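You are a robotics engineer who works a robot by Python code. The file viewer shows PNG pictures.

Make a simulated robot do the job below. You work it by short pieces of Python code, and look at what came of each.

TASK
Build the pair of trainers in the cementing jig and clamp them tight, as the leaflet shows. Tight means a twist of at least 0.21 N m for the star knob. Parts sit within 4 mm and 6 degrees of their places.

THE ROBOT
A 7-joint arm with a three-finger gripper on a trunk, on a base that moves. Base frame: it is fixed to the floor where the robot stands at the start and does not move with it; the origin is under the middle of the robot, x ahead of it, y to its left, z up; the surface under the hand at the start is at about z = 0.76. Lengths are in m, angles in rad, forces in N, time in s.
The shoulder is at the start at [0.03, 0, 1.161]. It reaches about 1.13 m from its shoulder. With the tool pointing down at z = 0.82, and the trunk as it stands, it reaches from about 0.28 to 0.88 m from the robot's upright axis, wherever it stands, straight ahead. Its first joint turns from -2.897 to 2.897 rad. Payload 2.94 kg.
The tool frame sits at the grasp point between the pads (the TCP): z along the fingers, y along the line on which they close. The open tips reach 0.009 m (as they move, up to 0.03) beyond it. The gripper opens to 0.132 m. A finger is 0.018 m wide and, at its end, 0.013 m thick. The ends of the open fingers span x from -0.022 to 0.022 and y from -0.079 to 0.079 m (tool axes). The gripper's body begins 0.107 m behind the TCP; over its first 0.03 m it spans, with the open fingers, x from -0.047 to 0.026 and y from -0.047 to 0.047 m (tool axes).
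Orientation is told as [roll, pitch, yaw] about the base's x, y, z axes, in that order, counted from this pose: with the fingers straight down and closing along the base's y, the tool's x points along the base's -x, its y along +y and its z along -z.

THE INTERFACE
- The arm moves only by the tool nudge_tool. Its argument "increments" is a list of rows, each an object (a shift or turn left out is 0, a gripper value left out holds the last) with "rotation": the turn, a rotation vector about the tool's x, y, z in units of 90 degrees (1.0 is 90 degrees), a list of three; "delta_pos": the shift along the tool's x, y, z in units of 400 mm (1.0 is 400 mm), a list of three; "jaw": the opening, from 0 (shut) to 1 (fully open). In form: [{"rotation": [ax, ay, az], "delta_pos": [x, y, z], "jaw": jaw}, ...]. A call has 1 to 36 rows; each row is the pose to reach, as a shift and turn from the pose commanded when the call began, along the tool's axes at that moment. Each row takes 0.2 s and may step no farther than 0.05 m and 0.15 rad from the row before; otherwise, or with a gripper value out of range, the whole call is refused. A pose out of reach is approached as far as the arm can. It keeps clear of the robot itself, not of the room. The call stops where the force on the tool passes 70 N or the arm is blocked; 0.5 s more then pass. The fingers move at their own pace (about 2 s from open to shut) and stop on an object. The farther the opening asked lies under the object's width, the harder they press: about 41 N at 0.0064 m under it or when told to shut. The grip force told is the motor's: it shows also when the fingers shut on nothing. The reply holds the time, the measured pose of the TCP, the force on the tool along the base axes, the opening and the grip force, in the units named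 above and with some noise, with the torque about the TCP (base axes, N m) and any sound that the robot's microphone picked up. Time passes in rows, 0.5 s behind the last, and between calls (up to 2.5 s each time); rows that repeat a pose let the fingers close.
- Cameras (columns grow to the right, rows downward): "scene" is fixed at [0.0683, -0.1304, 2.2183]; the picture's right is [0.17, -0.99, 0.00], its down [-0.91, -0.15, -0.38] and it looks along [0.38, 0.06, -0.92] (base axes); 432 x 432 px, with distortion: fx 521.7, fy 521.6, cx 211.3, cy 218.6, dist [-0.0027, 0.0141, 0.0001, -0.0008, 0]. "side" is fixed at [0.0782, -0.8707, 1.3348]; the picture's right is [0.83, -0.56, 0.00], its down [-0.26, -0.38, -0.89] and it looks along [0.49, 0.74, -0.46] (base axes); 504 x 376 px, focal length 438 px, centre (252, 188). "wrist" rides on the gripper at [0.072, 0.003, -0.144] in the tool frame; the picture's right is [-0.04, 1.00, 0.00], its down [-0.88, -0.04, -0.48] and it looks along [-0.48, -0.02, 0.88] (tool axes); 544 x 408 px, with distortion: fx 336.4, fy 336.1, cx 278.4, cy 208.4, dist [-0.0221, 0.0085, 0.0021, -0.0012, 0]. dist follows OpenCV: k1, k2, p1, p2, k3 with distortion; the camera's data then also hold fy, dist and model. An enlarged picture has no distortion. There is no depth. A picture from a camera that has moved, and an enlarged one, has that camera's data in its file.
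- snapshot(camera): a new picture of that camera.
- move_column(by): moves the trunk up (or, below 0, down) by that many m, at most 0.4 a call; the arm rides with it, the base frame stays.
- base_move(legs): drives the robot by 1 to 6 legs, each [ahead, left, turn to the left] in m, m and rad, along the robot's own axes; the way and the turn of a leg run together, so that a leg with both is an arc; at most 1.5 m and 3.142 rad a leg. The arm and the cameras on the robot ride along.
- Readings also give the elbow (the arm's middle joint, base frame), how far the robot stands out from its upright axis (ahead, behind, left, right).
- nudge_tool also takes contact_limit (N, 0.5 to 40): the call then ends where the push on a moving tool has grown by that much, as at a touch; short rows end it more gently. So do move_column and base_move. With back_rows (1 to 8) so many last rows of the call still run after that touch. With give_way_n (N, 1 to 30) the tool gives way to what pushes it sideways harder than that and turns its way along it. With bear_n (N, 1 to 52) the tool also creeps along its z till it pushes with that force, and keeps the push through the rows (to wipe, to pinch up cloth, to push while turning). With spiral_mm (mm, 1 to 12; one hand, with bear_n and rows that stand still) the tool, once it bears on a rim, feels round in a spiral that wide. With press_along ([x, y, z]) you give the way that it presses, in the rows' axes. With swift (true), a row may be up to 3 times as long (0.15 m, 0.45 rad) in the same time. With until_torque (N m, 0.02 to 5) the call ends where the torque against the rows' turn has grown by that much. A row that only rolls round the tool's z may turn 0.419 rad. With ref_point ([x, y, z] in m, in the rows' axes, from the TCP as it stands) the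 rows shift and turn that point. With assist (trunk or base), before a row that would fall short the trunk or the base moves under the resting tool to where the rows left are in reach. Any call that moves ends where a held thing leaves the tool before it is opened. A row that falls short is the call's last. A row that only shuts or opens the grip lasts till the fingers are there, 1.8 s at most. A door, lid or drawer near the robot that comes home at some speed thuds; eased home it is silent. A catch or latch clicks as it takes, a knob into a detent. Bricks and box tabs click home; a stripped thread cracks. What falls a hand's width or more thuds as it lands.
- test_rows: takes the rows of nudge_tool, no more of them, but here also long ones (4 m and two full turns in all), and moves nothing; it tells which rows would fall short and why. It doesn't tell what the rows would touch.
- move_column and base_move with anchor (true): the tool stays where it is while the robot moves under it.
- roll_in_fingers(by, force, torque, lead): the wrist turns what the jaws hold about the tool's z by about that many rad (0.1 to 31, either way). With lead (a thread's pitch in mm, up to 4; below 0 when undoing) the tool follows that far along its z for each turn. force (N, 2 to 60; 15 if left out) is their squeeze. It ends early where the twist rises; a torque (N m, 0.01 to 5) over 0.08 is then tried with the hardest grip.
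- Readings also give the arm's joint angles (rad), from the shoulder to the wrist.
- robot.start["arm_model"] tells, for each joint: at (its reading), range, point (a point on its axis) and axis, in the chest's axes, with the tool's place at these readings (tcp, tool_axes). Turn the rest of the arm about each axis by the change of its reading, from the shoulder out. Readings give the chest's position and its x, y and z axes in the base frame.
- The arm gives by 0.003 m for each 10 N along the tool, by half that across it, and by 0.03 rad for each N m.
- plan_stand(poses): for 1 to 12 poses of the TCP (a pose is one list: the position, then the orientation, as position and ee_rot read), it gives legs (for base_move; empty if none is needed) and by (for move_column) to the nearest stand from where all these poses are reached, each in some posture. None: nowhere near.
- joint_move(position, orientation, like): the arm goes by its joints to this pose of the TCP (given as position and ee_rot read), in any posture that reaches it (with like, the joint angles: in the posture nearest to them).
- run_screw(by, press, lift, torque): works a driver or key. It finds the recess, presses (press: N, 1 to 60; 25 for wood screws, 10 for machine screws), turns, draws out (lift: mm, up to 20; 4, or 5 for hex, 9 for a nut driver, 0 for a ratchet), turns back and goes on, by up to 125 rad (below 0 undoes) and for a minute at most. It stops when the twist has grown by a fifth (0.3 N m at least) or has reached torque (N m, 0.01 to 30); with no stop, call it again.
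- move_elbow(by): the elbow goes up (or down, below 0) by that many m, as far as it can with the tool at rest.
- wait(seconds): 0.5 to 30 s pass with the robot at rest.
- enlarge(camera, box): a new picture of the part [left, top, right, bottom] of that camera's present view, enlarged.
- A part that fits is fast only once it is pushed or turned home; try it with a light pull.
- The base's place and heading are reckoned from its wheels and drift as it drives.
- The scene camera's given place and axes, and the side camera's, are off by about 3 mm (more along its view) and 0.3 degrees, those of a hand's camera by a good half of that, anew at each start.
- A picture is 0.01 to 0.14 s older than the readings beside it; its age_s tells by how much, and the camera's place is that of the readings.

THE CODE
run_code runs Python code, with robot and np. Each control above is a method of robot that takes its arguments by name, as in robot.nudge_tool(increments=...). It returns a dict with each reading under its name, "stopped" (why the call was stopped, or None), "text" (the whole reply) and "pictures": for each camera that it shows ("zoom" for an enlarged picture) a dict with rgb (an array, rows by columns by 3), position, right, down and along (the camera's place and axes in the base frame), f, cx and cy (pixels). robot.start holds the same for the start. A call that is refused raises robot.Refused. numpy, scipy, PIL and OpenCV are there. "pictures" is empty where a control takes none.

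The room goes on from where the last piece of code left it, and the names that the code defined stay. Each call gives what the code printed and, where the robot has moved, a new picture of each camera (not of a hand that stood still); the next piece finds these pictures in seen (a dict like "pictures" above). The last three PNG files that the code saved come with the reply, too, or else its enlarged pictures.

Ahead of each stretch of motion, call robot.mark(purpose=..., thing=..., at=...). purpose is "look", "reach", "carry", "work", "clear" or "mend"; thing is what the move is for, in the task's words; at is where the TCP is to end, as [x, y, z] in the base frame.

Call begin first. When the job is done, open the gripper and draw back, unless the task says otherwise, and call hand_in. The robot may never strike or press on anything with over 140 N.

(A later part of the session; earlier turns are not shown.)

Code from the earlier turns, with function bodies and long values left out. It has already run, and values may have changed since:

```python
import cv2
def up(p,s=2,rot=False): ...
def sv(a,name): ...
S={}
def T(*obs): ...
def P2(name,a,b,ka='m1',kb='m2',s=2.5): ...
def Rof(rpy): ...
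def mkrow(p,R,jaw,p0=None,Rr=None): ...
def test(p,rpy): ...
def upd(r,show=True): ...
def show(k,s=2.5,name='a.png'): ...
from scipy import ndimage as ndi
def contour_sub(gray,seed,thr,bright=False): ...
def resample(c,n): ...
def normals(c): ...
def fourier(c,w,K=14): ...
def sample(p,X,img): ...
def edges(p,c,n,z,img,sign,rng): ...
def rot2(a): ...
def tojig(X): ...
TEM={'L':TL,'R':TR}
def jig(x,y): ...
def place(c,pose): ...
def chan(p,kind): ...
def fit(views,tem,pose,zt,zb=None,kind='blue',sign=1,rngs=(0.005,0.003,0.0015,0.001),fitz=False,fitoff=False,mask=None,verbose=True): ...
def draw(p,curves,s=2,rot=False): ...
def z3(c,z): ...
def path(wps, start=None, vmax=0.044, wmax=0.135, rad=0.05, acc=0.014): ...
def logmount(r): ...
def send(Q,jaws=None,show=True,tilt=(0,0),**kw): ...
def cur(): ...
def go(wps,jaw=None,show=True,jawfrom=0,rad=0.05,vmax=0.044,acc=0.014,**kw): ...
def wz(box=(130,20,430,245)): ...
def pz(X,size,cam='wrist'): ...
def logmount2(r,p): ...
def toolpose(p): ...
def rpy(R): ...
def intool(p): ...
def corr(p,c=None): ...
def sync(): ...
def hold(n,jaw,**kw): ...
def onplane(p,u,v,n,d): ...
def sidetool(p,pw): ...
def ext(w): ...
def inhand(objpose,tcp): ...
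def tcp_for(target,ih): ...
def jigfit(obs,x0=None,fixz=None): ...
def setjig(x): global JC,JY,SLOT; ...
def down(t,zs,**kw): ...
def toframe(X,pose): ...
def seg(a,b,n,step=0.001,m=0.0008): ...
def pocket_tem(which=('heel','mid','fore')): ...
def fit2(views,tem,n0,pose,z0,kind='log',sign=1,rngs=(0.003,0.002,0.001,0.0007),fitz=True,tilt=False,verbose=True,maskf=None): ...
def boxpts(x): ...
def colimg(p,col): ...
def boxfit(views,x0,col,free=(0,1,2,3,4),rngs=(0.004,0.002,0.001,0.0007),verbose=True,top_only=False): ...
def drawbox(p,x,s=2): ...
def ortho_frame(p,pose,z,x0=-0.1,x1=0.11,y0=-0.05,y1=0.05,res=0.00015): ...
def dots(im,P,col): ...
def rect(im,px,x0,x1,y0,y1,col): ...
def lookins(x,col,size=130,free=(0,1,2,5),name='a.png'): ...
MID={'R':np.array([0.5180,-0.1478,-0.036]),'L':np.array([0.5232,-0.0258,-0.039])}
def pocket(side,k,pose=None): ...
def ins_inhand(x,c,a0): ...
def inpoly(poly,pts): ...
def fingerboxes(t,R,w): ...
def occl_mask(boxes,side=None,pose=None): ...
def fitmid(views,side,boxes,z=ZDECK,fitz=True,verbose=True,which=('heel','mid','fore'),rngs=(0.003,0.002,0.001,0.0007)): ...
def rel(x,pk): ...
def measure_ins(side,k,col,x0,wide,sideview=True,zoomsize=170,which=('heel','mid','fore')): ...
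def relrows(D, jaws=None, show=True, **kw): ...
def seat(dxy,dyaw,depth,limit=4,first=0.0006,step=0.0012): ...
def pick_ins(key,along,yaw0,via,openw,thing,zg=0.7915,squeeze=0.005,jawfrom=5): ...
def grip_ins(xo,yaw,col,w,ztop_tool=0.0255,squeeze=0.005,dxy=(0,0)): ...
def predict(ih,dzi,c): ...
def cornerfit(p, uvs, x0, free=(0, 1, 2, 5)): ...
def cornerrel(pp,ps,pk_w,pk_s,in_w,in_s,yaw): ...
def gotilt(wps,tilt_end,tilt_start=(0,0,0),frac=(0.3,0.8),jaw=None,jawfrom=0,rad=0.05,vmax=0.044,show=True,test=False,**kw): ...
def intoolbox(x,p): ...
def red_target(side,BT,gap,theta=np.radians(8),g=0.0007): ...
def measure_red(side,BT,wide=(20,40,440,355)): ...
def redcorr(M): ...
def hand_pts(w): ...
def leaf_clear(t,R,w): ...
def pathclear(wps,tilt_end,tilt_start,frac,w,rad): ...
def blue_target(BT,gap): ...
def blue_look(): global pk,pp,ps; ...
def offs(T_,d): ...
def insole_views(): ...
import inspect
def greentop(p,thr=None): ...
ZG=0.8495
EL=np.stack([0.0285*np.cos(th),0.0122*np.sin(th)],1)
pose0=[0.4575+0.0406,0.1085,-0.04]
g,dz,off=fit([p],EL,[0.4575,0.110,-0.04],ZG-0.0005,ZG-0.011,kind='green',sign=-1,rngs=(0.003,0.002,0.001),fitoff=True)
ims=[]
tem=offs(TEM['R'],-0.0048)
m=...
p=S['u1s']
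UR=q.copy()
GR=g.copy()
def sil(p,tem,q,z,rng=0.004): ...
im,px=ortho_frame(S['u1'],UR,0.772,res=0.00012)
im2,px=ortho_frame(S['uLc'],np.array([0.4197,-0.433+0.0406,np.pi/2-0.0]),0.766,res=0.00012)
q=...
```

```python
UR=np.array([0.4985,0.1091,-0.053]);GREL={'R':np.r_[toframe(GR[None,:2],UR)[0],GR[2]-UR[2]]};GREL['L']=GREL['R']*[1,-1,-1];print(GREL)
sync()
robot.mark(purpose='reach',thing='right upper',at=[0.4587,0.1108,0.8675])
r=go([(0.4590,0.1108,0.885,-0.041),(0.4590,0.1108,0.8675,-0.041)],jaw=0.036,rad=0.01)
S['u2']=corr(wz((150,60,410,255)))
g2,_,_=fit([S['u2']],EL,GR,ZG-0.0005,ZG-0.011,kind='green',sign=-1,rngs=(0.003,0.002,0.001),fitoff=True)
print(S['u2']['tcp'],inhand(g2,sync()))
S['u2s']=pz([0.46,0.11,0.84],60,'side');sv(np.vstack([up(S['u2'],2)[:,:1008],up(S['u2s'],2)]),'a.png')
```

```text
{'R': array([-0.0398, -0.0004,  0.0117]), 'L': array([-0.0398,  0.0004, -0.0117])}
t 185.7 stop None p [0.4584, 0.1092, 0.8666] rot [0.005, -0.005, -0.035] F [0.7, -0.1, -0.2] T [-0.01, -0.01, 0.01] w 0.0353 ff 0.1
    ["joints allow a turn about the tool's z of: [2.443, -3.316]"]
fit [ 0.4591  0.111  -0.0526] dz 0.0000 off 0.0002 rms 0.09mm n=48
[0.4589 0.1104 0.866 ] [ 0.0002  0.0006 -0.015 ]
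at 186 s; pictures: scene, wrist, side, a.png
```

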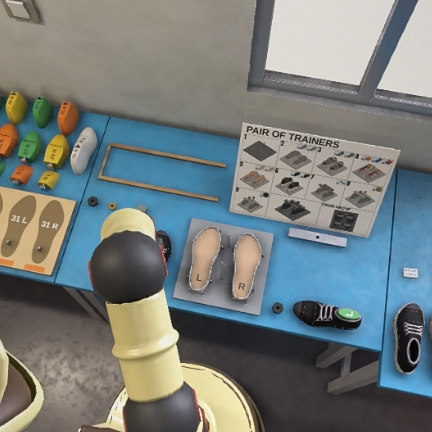

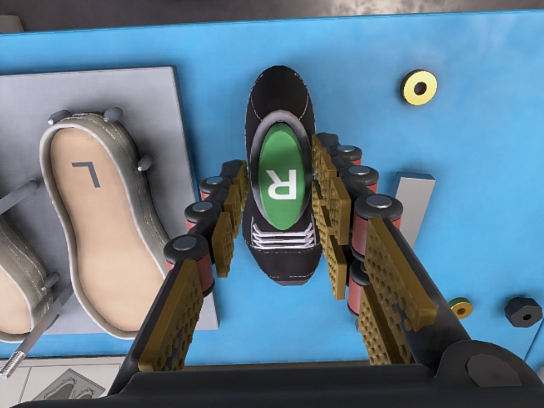

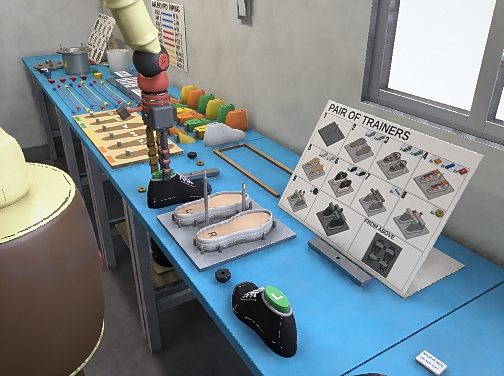

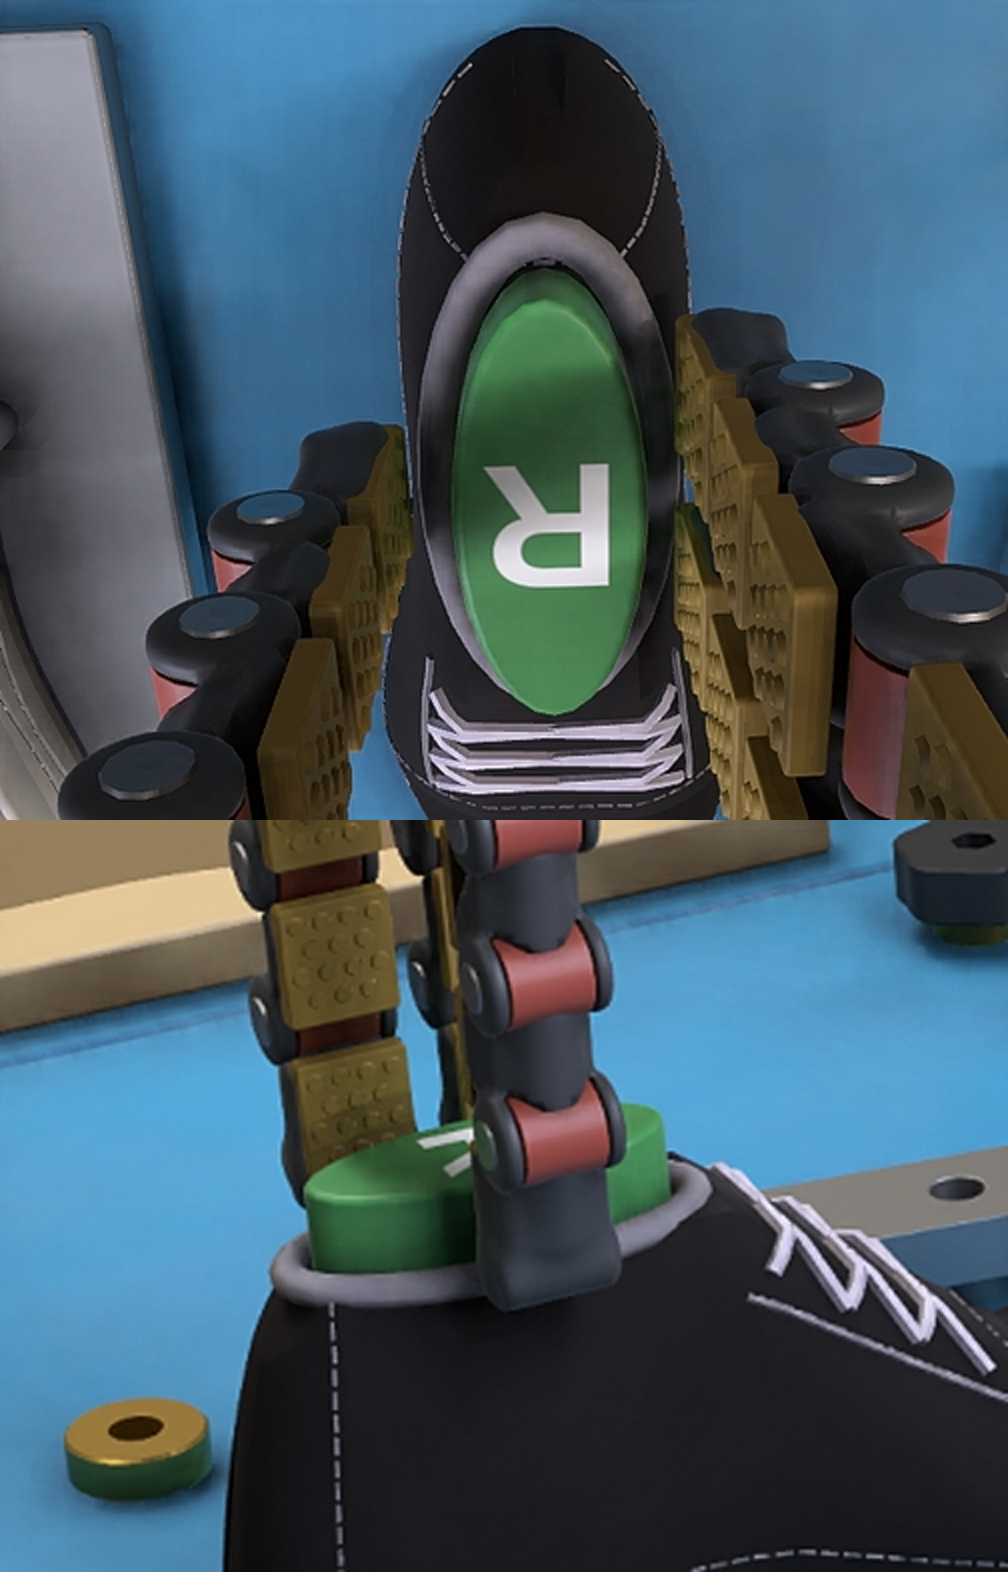

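```python
UB=(140,60,420,300)
def upviews(k):
    S[k]=corr(wz((120,60,440,300)));S[k+'a']=corr(wz((200,55,360,175)));S[k+'b']=corr(wz((200,185,360,305)))
upviews('u2')
robot.mark(purpose='reach',thing='right upper',at=[0.459,0.1108,0.867])
r=relrows([[0,0.0004,0.0008,-0.006]]*4,0.015)
upviews('u3')
sv(np.hstack([up(S['u2'],2),up(S['u3'],2)])[:,200:-200],'a.png')
```

```text
t 186.6 stop None p [0.4599, 0.1108, 0.8674] rot [0.002, -0.002, -0.045] F [0.0, 0.6, 0.0] T [-0.07, 0.06, -0.01] w 0.0249 ff 26.7
    ['mean force: [0.19, 0.4, 0.47]', "joints allow a turn about the tool's z of: [2.443, -3.316]"]
at 187 s; pictures: scene, wrist, side, a.png
```

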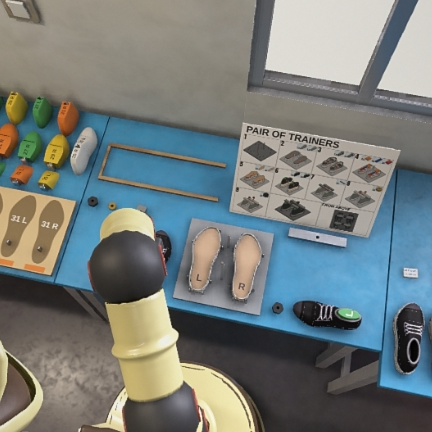

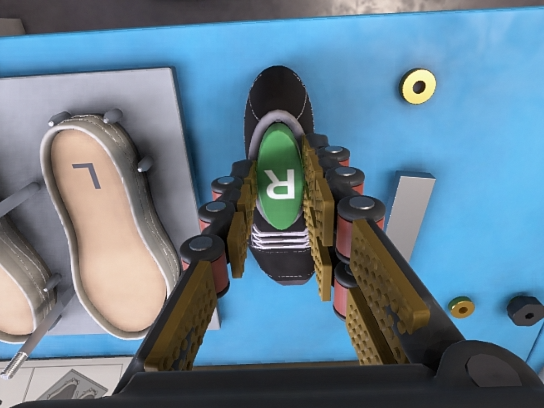

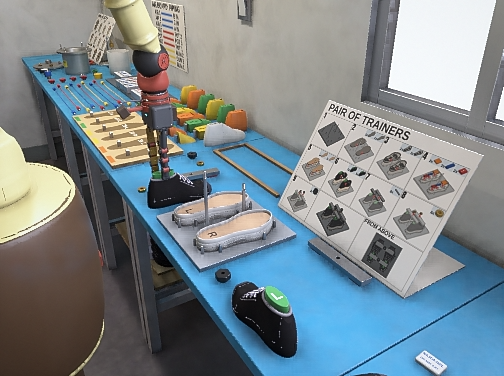

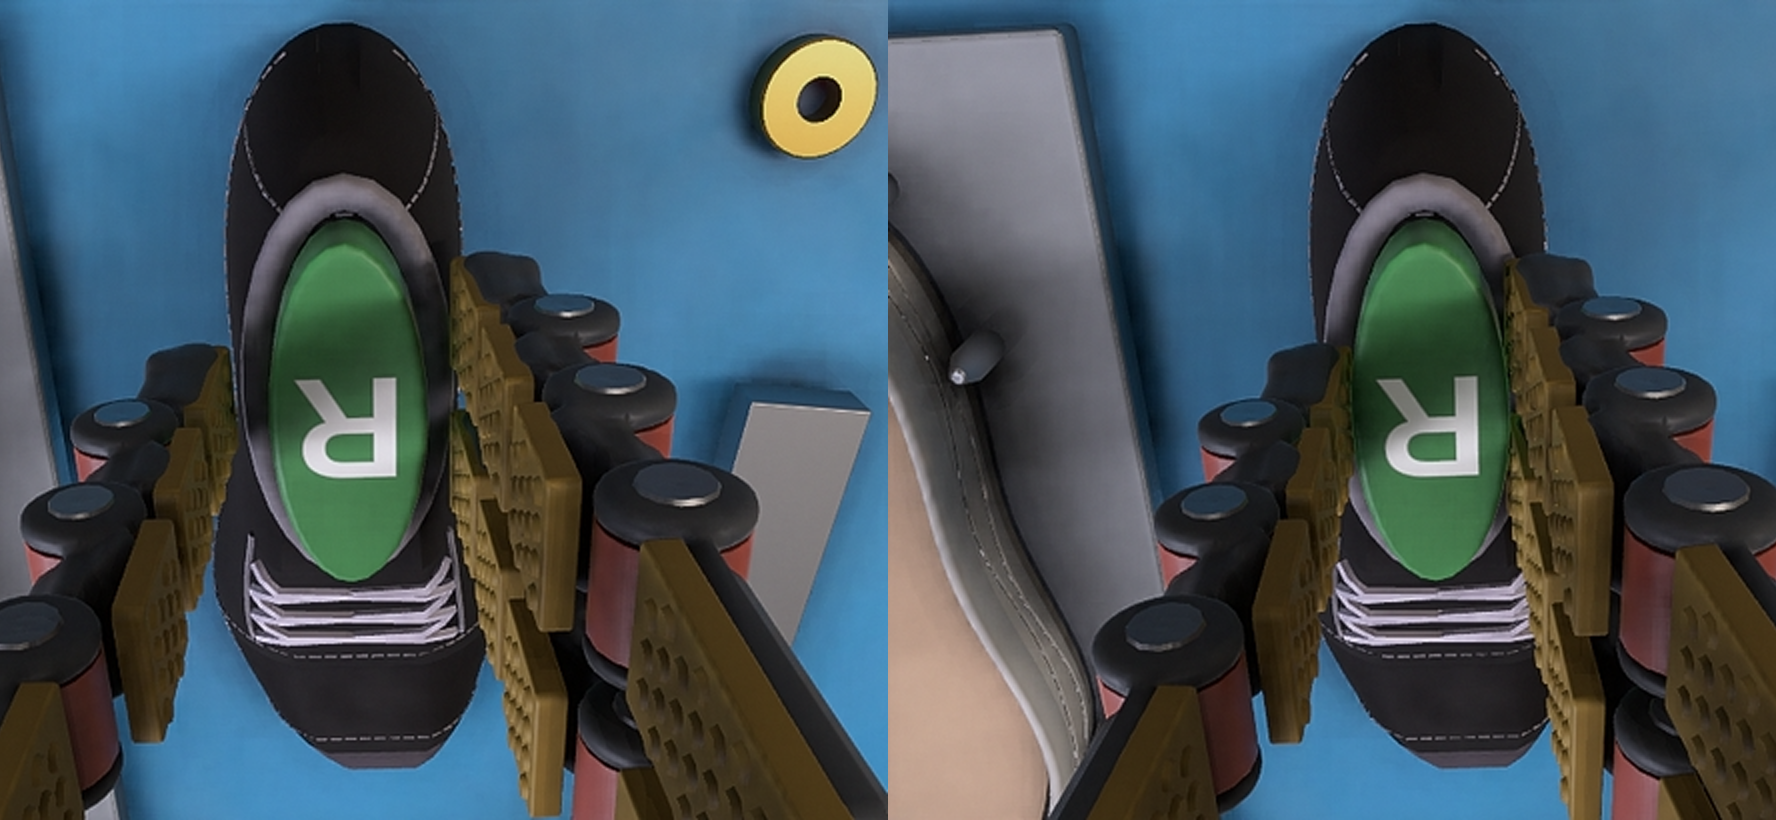

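```python
temR=offs(TEM['R'],-0.0048)
d0,w0=sil(S['u1'],temR,UR,0.769)
SILR=temR+normals(temR)*ndi.median_filter(d0,5,mode='wrap')[:,None]
SILR=ndi.gaussian_filter1d(SILR,1.0,axis=0,mode='wrap')
SIL={'R':SILR,'L':(SILR*[1,-1])[::-1].copy()}
def upfit(p,side,q,zb,rngs=(0.003,0.0015,0.001),mode='blue',xh=-0.05,xt=0.055,verbose=True):
    t=SIL[side];q=np.array(q,float);m=(t[:,0]<xh)|(t[:,0]>xt)
    a=p['rgb'].astype(float);img=a[...,2]-a[...,0] if mode=='blue' else a.max(2)
    for rng in rngs:
        c=place(t,q);n=normals(t)@rot2(q[2]).T
        d,w=edges(p,c,n,np.full(len(c),zb+0.0105),img,1,rng)
        W=np.clip(w/np.percentile(w[m],50),0,1)**2*m
        r=c-q[:2];A=np.stack([n[:,0],n[:,1],-n[:,0]*r[:,1]+n[:,1]*r[:,0],np.ones(len(c))],1);ww=W.copy()
        for i in range(15):
            x=np.linalg.lstsq(A*ww[:,None],d*ww,rcond=None)[0];e=A@x-d;ww=W/(1+(e/(rng/2))**2)
        q+=x[:3]
    if verbose: print('upfit',q,'off %.2f rms %.2f n %d'%(x[3]*1000,1000*np.sqrt(np.mean(e[ww>0.3]**2)),(ww>0.3).sum()))
    return q
for k in ['u1','u2','u3']:
    q=upfit(S[k],'R',UR,0.7585);c=np.r_[S[k]['tcp'],rpy(S[k]['R'])[2]];print(c,rpy(S[k]['R']),inhand(q,c))
IH=inhand(q,c);ZH=c[2]-0.7585;print(IH,ZH)
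```

```text
upfit [ 0.4985  0.1091 -0.0531] off 0.05 rms 0.15 n 122
[ 0.4549  0.1089  0.9063 -0.0362] [-0.0017 -0.0018 -0.0362] [ 0.0436  0.0018 -0.017 ]
upfit [ 0.4993  0.1091 -0.0559] off 0.12 rms 0.21 n 108
[ 0.4589  0.1104  0.866  -0.0376] [ 0.0037 -0.0017 -0.0376] [ 0.0405  0.0003 -0.0183]
upfit [ 0.5006  0.11   -0.0544] off 0.72 rms 0.22 n 97
[ 0.459   0.1121  0.8688 -0.0468] [ 0.002  -0.0001 -0.0468] [ 0.0416 -0.0002 -0.0075]
[ 0.0416 -0.0002 -0.0075] 0.11029951765056334
at 187 s; pictures: none, as the robot has not moved
```

```python
tg=tcp_for(MID['R'],IH);print(tg);c=sync()
robot.mark(purpose='carry',thing='right upper',at=[tg[0],tg[1],0.904])
r=go([(c[0],c[1],0.92,c[5])],acc=0.008)
upviews('u4')
def flow(a,b,boxes):
    A=cv2.cvtColor(S[a]['rgb'],cv2.COLOR_RGB2GRAY).astype(np.float32);B=cv2.cvtColor(S[b]['rgb'],cv2.COLOR_RGB2GRAY).astype(np.float32)
    out=[]
    for x0,y0,x1,y1 in boxes:
        m=12;X0=max(0,x0-m);Y0=max(0,y0-m);R=cv2.matchTemplate(B[Y0:y1+m,X0:x1+m],A[y0:y1,x0:x1],cv2.TM_CCOEFF_NORMED);j,i=np.unravel_index(R.argmax(),R.shape)
        f=lambda l,c,r:0.5*(l-r)/(l-2*c+r)
        sx=f(*R[j,i-1:i+2]) if 0<i<R.shape[1]-1 else 0;sy=f(*R[j-1:j+2,i]) if 0<j<R.shape[0]-1 else 0
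        out.append([round(float(i+sx+X0-x0),2),round(float(j+sy+Y0-y0),2),round(float(R.max()),2)])
    return out
UBX=[(230,20,310,100),(245,180,305,245),(240,280,305,335),(245,355,305,380)]
print(flow('u3','u4',UBX))
S['u4s']=pz([0.49,0.11,0.86],110,'side');sv(np.vstack([up(S['u4'],2)[:,:1008],up(S['u4s'],2)]),'a.png')
```

```text
[ 0.4761 -0.1465 -0.0285]
t 188.1 stop None p [0.4603, 0.1098, 0.9179] rot [0.002, 0.003, -0.045] F [0.8, -0.5, -3.6] T [0.01, 0.12, 0.01] w 0.0249 ff 39.5
    ["joints allow a turn about the tool's z of: [2.443, -3.316]"]
[[-0.12, 0.1, 0.97], [-0.14, 0.06, 1.0], [-0.03, -0.01, 1.0], [0.04, -0.02, 1.0]]
at 188 s; pictures: scene, wrist, side, a.png
```

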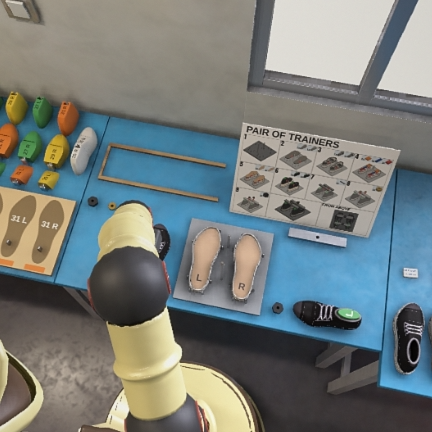

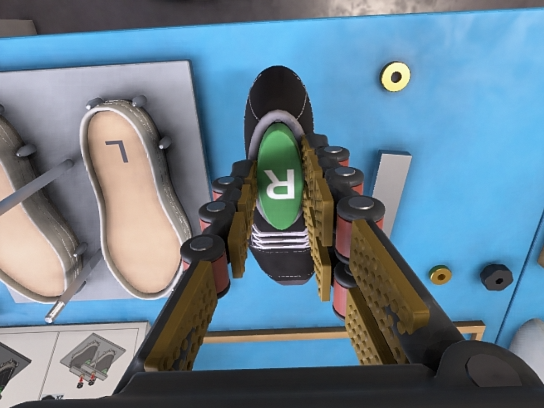

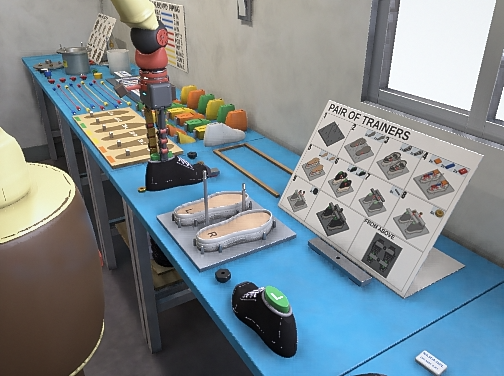

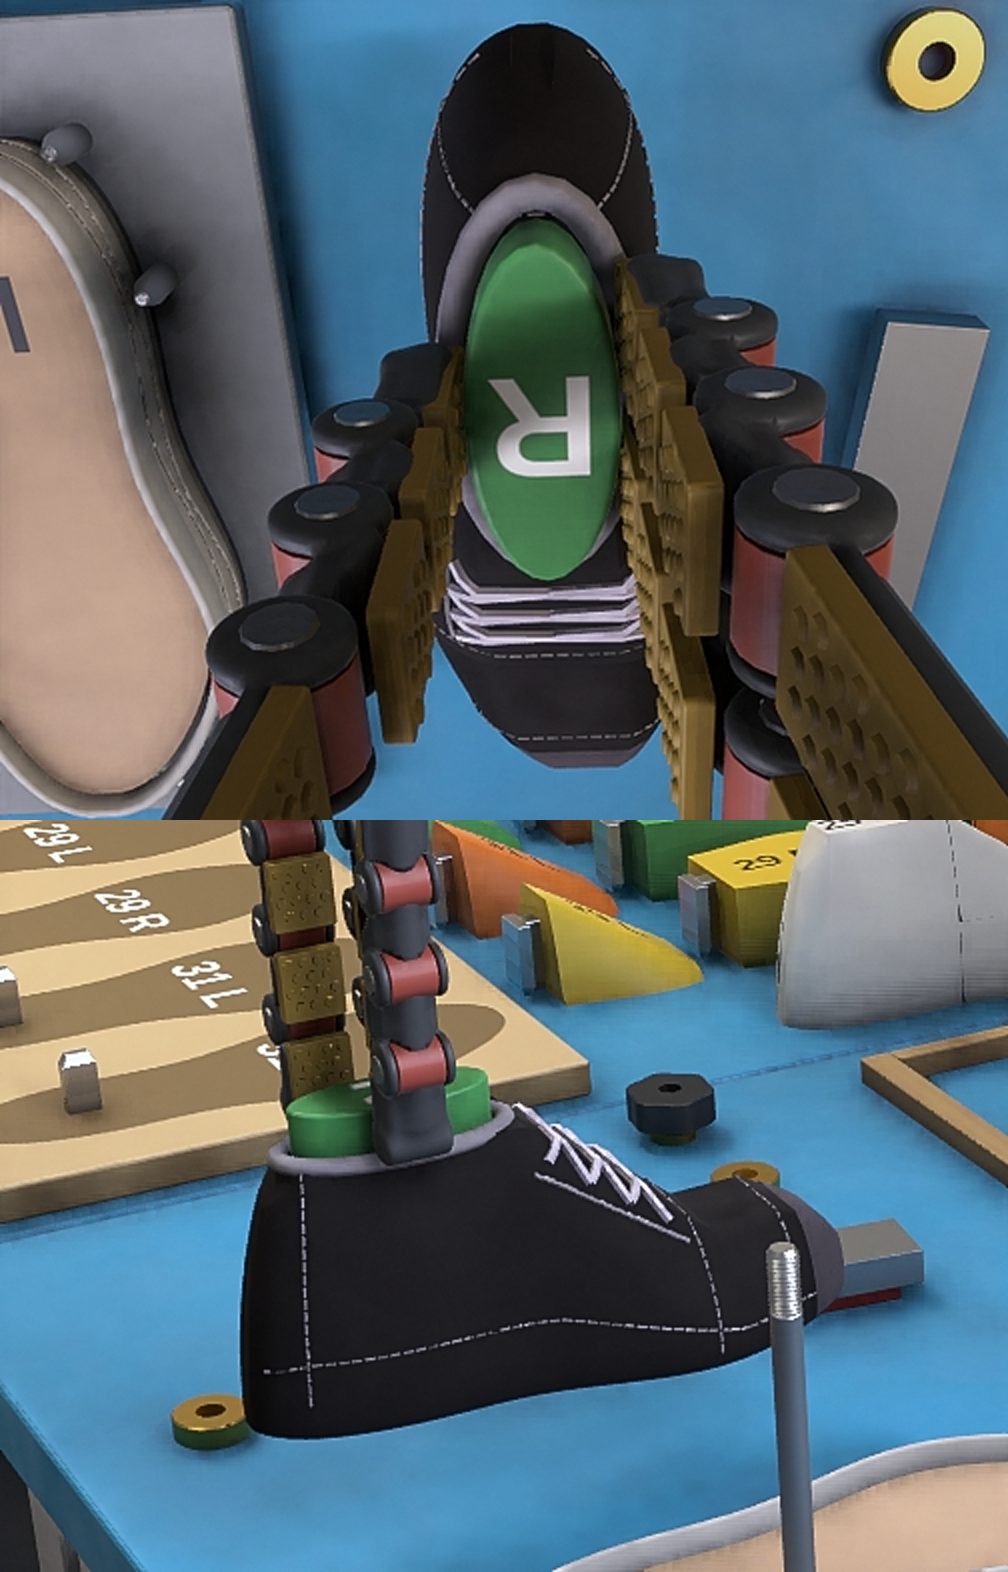

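```python
sync()
r=go([(0.461,0.100,0.975,-0.04),(0.468,0.0,1.056,-0.035),(tg[0],tg[1],1.056,tg[2]),(tg[0],tg[1],0.921,tg[2])],rad=[0.04,0.05,0.035],vmax=0.040,acc=0.011)
upviews('u5');print(flow('u3','u5',UBX))
S['u5s']=pz([0.51,-0.148,0.82],130,'side');sv(np.vstack([up(S[k],2) for k in('u5a','u5b')]),'a.png');sv(up(S['u5s'],3),'b.png');print(S['u5']['tcp'],rpy(S['u5']['R']))
```

```text
t 191.4 stop None p [0.4752, -0.1487, 0.9232] rot [-0.002, -0.006, -0.027] F [-0.2, 0.6, -3.5] T [0.0, 0.15, -0.04] w 0.0249 ff 39.5
    ["joints allow a turn about the tool's z of: [3.142, -2.793]"]
[[-0.16, 0.06, 0.94], [-0.17, 0.16, 0.98], [-0.05, 0.01, 0.99], [0.09, -0.11, 0.98]]
[ 0.4749 -0.1466  0.9231] [-0.0008 -0.007  -0.0269]
at 191 s; pictures: scene, wrist, side, a.png, b.png
```

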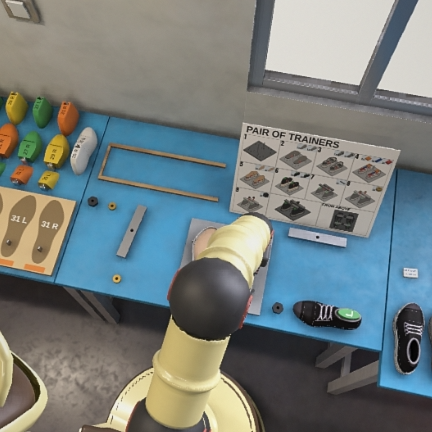

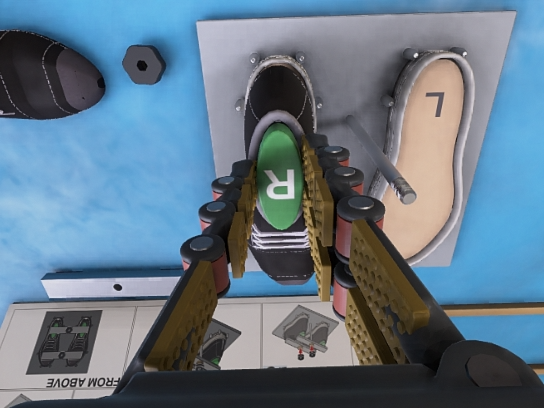

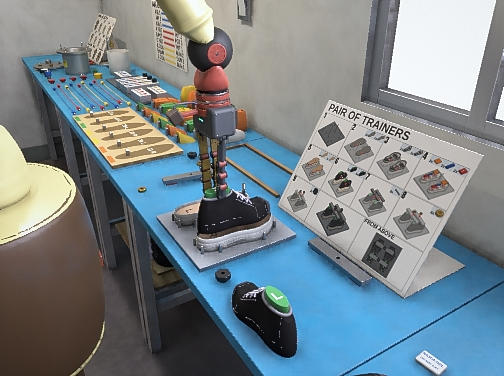

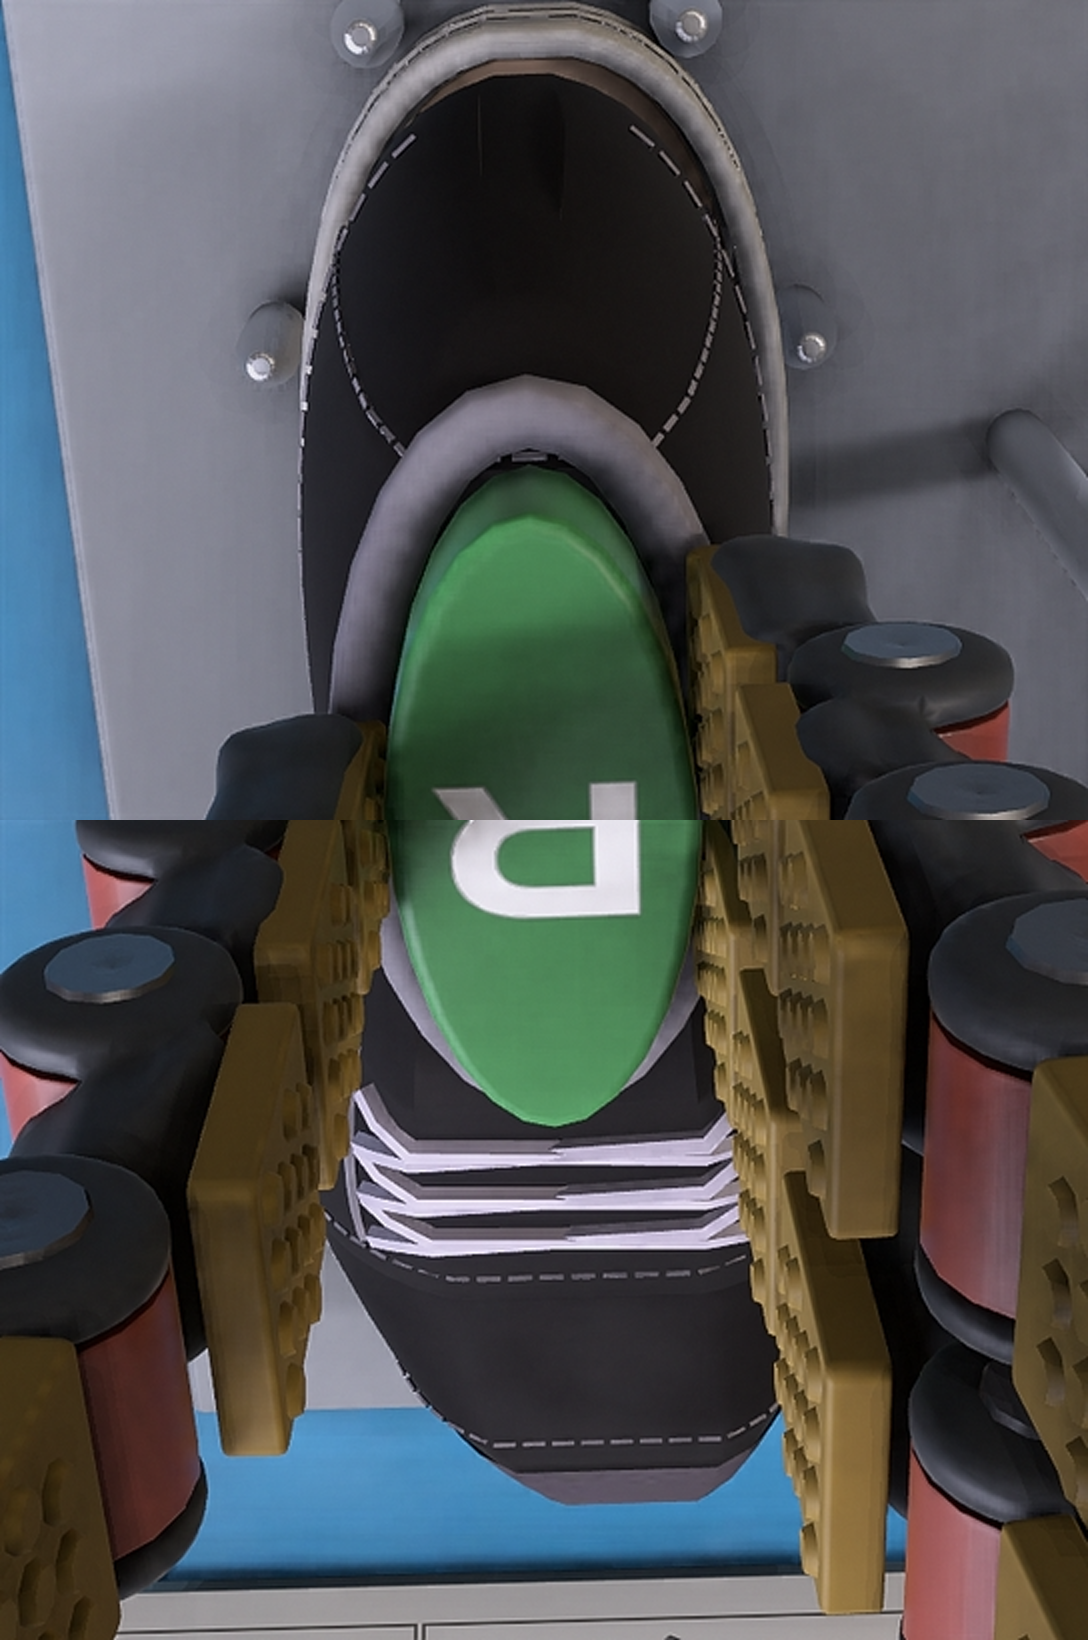

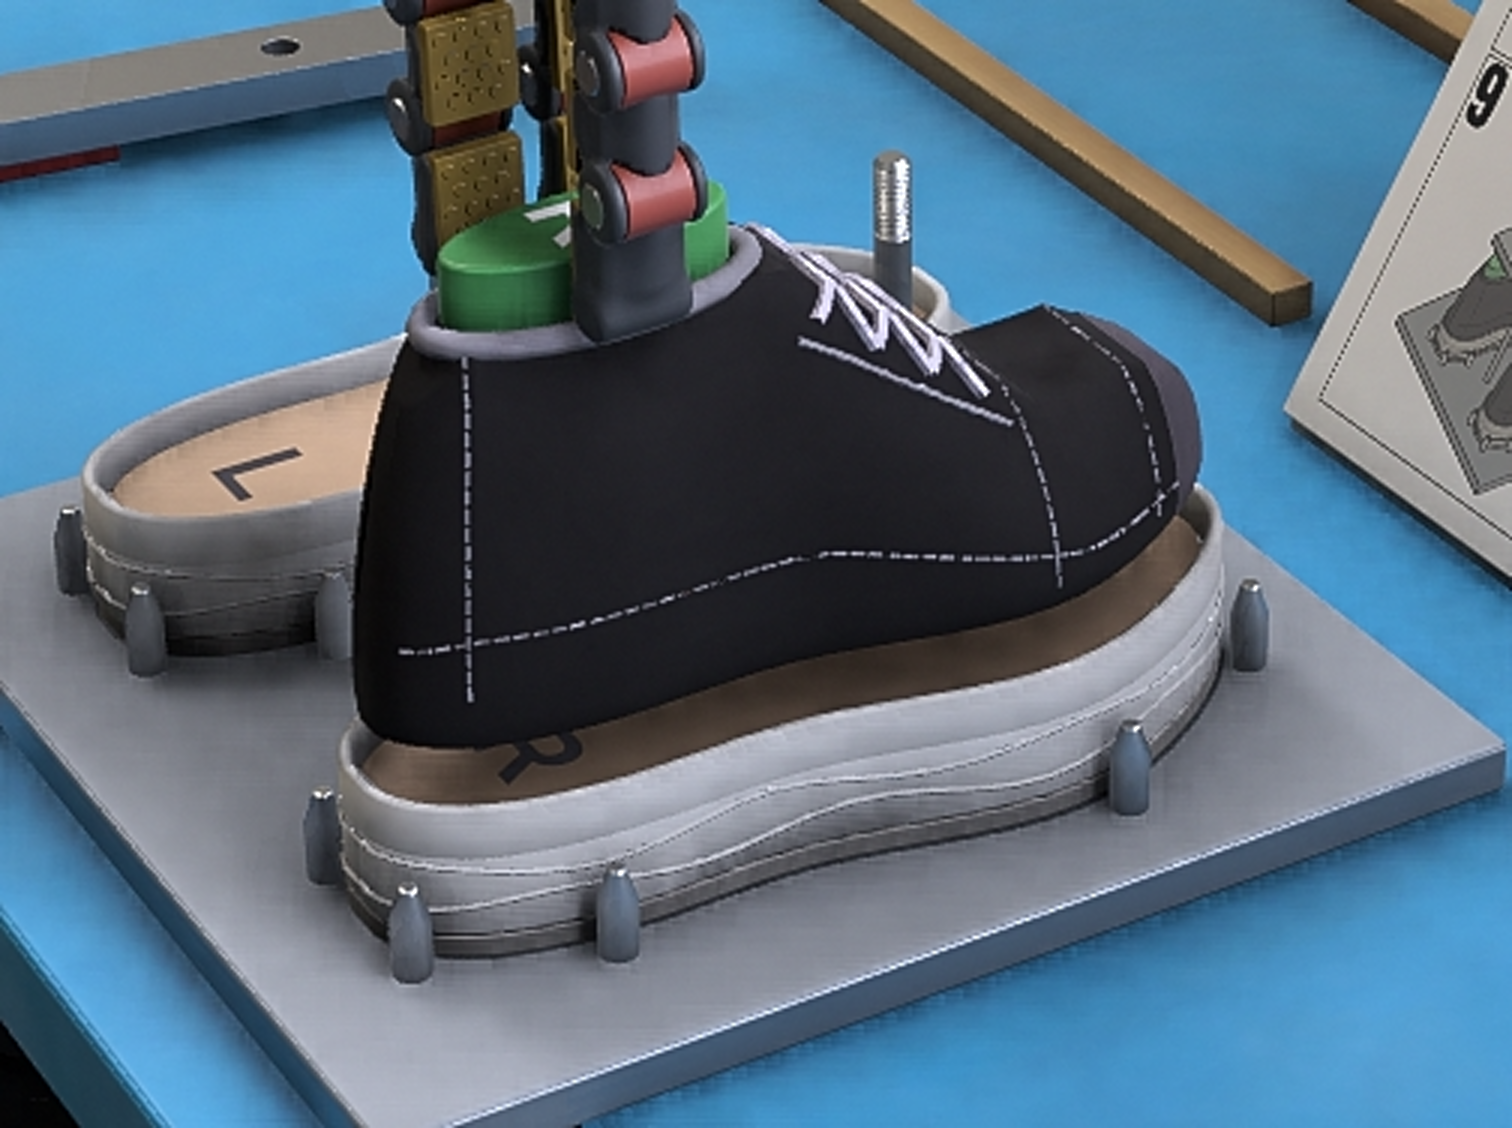

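```python
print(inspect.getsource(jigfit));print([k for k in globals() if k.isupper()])
S['u5w']=corr(wz((180,10,520,290)))
def objpose(p,ih,zh):
    # pose of the held thing's frame origin, in this picture's own camera frame
    X=p['tcp']+p['R']@np.array([-ih[0],ih[1],zh]);return np.r_[X[:2],rpy(p['R'])[2]+ih[2]],X[2]
IH=np.array([0.0412,-0.0002,-0.008]);ZH=0.109
p=S['u5w'];q,zb=objpose(p,IH,ZH);print(q,zb)
im,px=ortho_frame(p,np.array(MID['R']),0.802,x0=-0.11,x1=0.11,y0=-0.05,y1=0.175,res=0.00016)
for c,col in [(TEM['R'],(0,255,0)),(offs(TEM['R'],-0.0035),(0,255,255)),(toframe(place(temR,q),np.array(MID['R'])),(255,0,0)),(toframe(place(offs(TEM['L'],-0.0035),MID['L']),np.array(MID['R'])),(0,255,255))]:
    for u in px(c): cv2.circle(im,(int(u[0]),int(u[1])),1,col,-1)
sv(im,'a.png')
```

```text
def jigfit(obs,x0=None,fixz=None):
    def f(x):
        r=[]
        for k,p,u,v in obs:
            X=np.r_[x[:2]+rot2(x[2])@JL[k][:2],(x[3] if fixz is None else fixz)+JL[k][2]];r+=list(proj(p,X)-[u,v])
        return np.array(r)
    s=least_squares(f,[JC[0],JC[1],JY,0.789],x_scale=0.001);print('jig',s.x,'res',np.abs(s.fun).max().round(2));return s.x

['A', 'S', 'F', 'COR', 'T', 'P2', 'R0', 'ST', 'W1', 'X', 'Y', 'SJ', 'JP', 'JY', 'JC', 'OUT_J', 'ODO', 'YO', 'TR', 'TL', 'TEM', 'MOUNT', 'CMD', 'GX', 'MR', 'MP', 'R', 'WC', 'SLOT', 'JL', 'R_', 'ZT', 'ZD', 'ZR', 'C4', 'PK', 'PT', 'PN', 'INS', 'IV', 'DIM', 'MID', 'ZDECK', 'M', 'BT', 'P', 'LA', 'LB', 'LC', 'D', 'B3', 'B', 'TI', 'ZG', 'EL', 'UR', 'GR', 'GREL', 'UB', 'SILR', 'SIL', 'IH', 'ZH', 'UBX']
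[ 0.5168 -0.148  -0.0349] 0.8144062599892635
at 191 s; pictures: a.png
```

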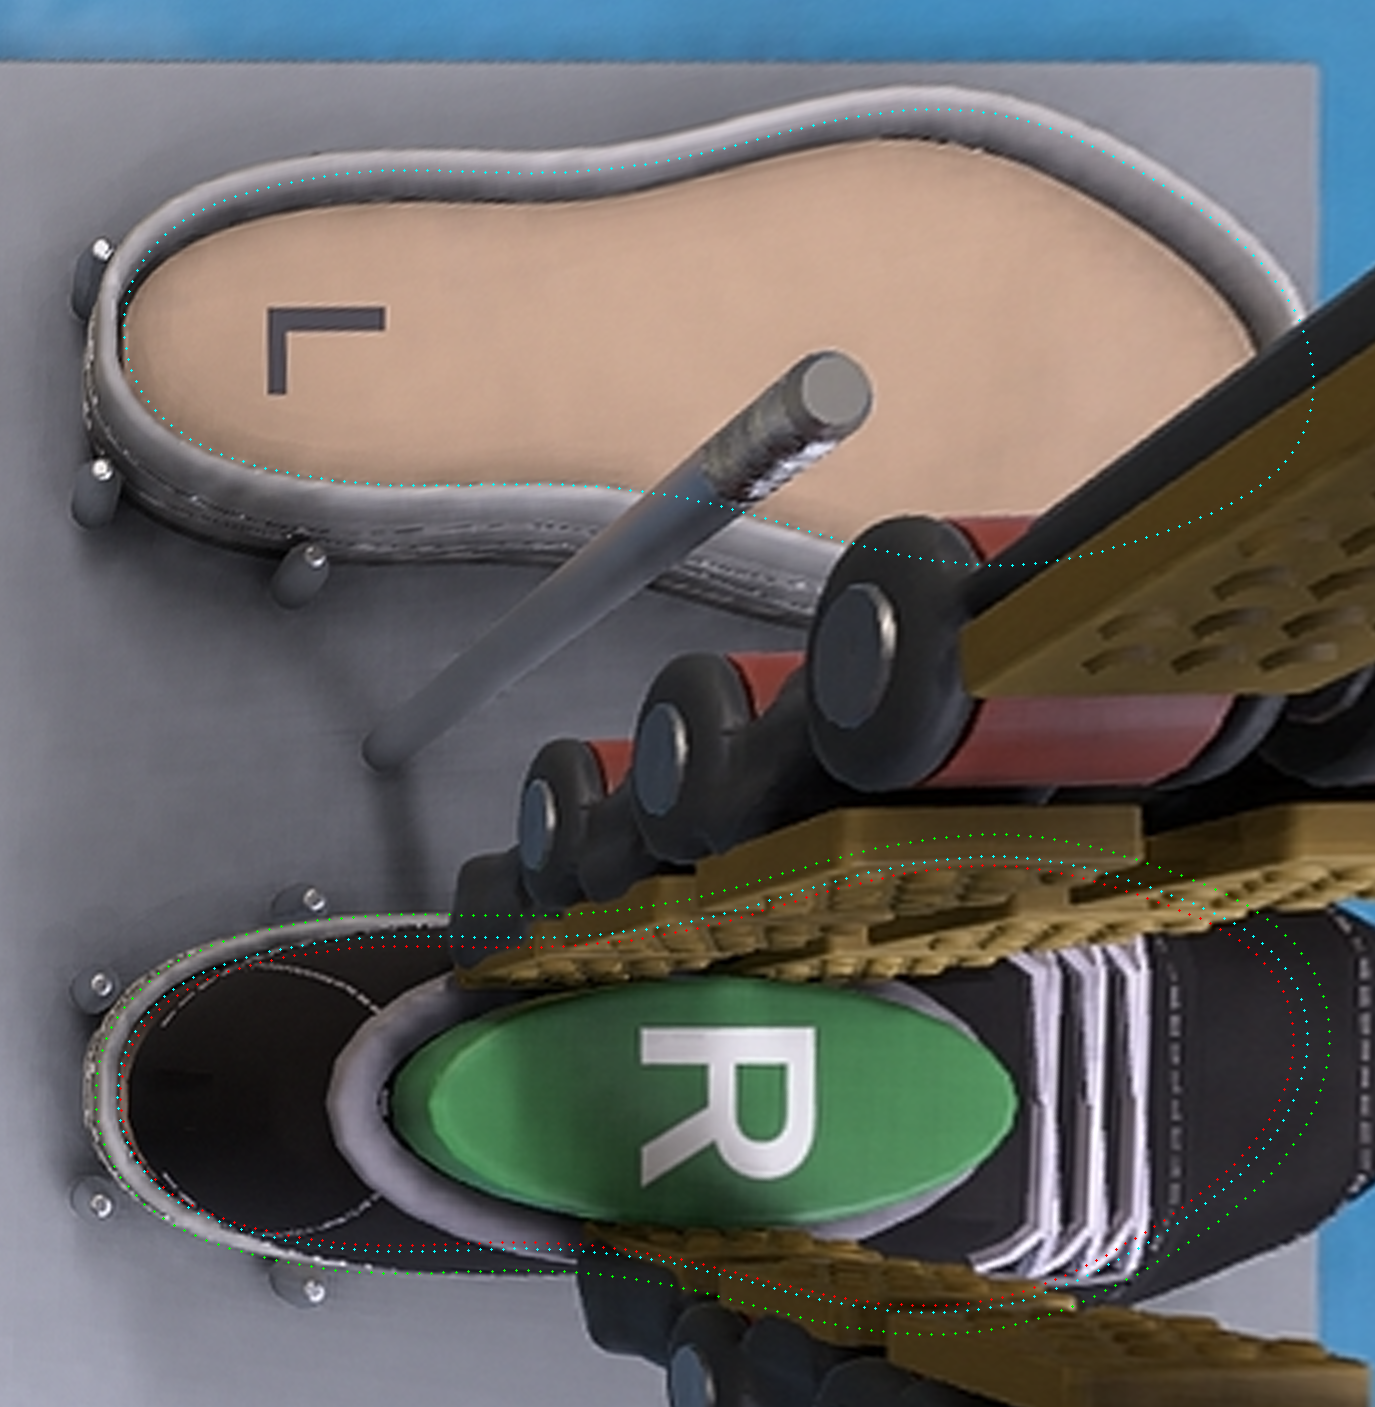

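```python
D=[[0.0003,0.0003,-z,-0.001] for z in (0.004,0.008,0.011,0.0135,0.0155,0.017,0.0185,0.020,0.0215)]
r=relrows(D,contact_limit=6)
upviews('u6');print(flow('u3','u6',UBX),S['u6']['tcp'])
S['u6s']=pz([0.51,-0.148,0.82],130,'side');sv(np.vstack([up(S[k],2) for k in('u6a','u6b')]),'a.png');sv(up(S['u6s'],3),'b.png')
```

```text
t 193.8 stop stopped in row 9: the force on the tool changed by as much as was asked; the commanded pose now lies on the row's line, as far along as the tool got p [0.4756, -0.1472, 0.906] rot [-0.002, -0.006, -0.027] F [-0.6, -0.5, -4.4] T [0.01, 0.13, 0.02] w 0.0249 ff 38.9
    ["joints allow a turn about the tool's z of: [3.142, -2.793]", "stopped in row 9: the force on the tool changed by as much as was asked; the commanded pose now lies on the row's line, as far along as the tool got"]
[[-0.18, -0.0, 0.91], [-0.17, 0.2, 0.99], [-0.14, -0.05, 0.99], [0.19, -0.25, 0.96]] [ 0.4743 -0.1471  0.9057]
at 194 s; pictures: scene, wrist, side, a.png, b.png
```

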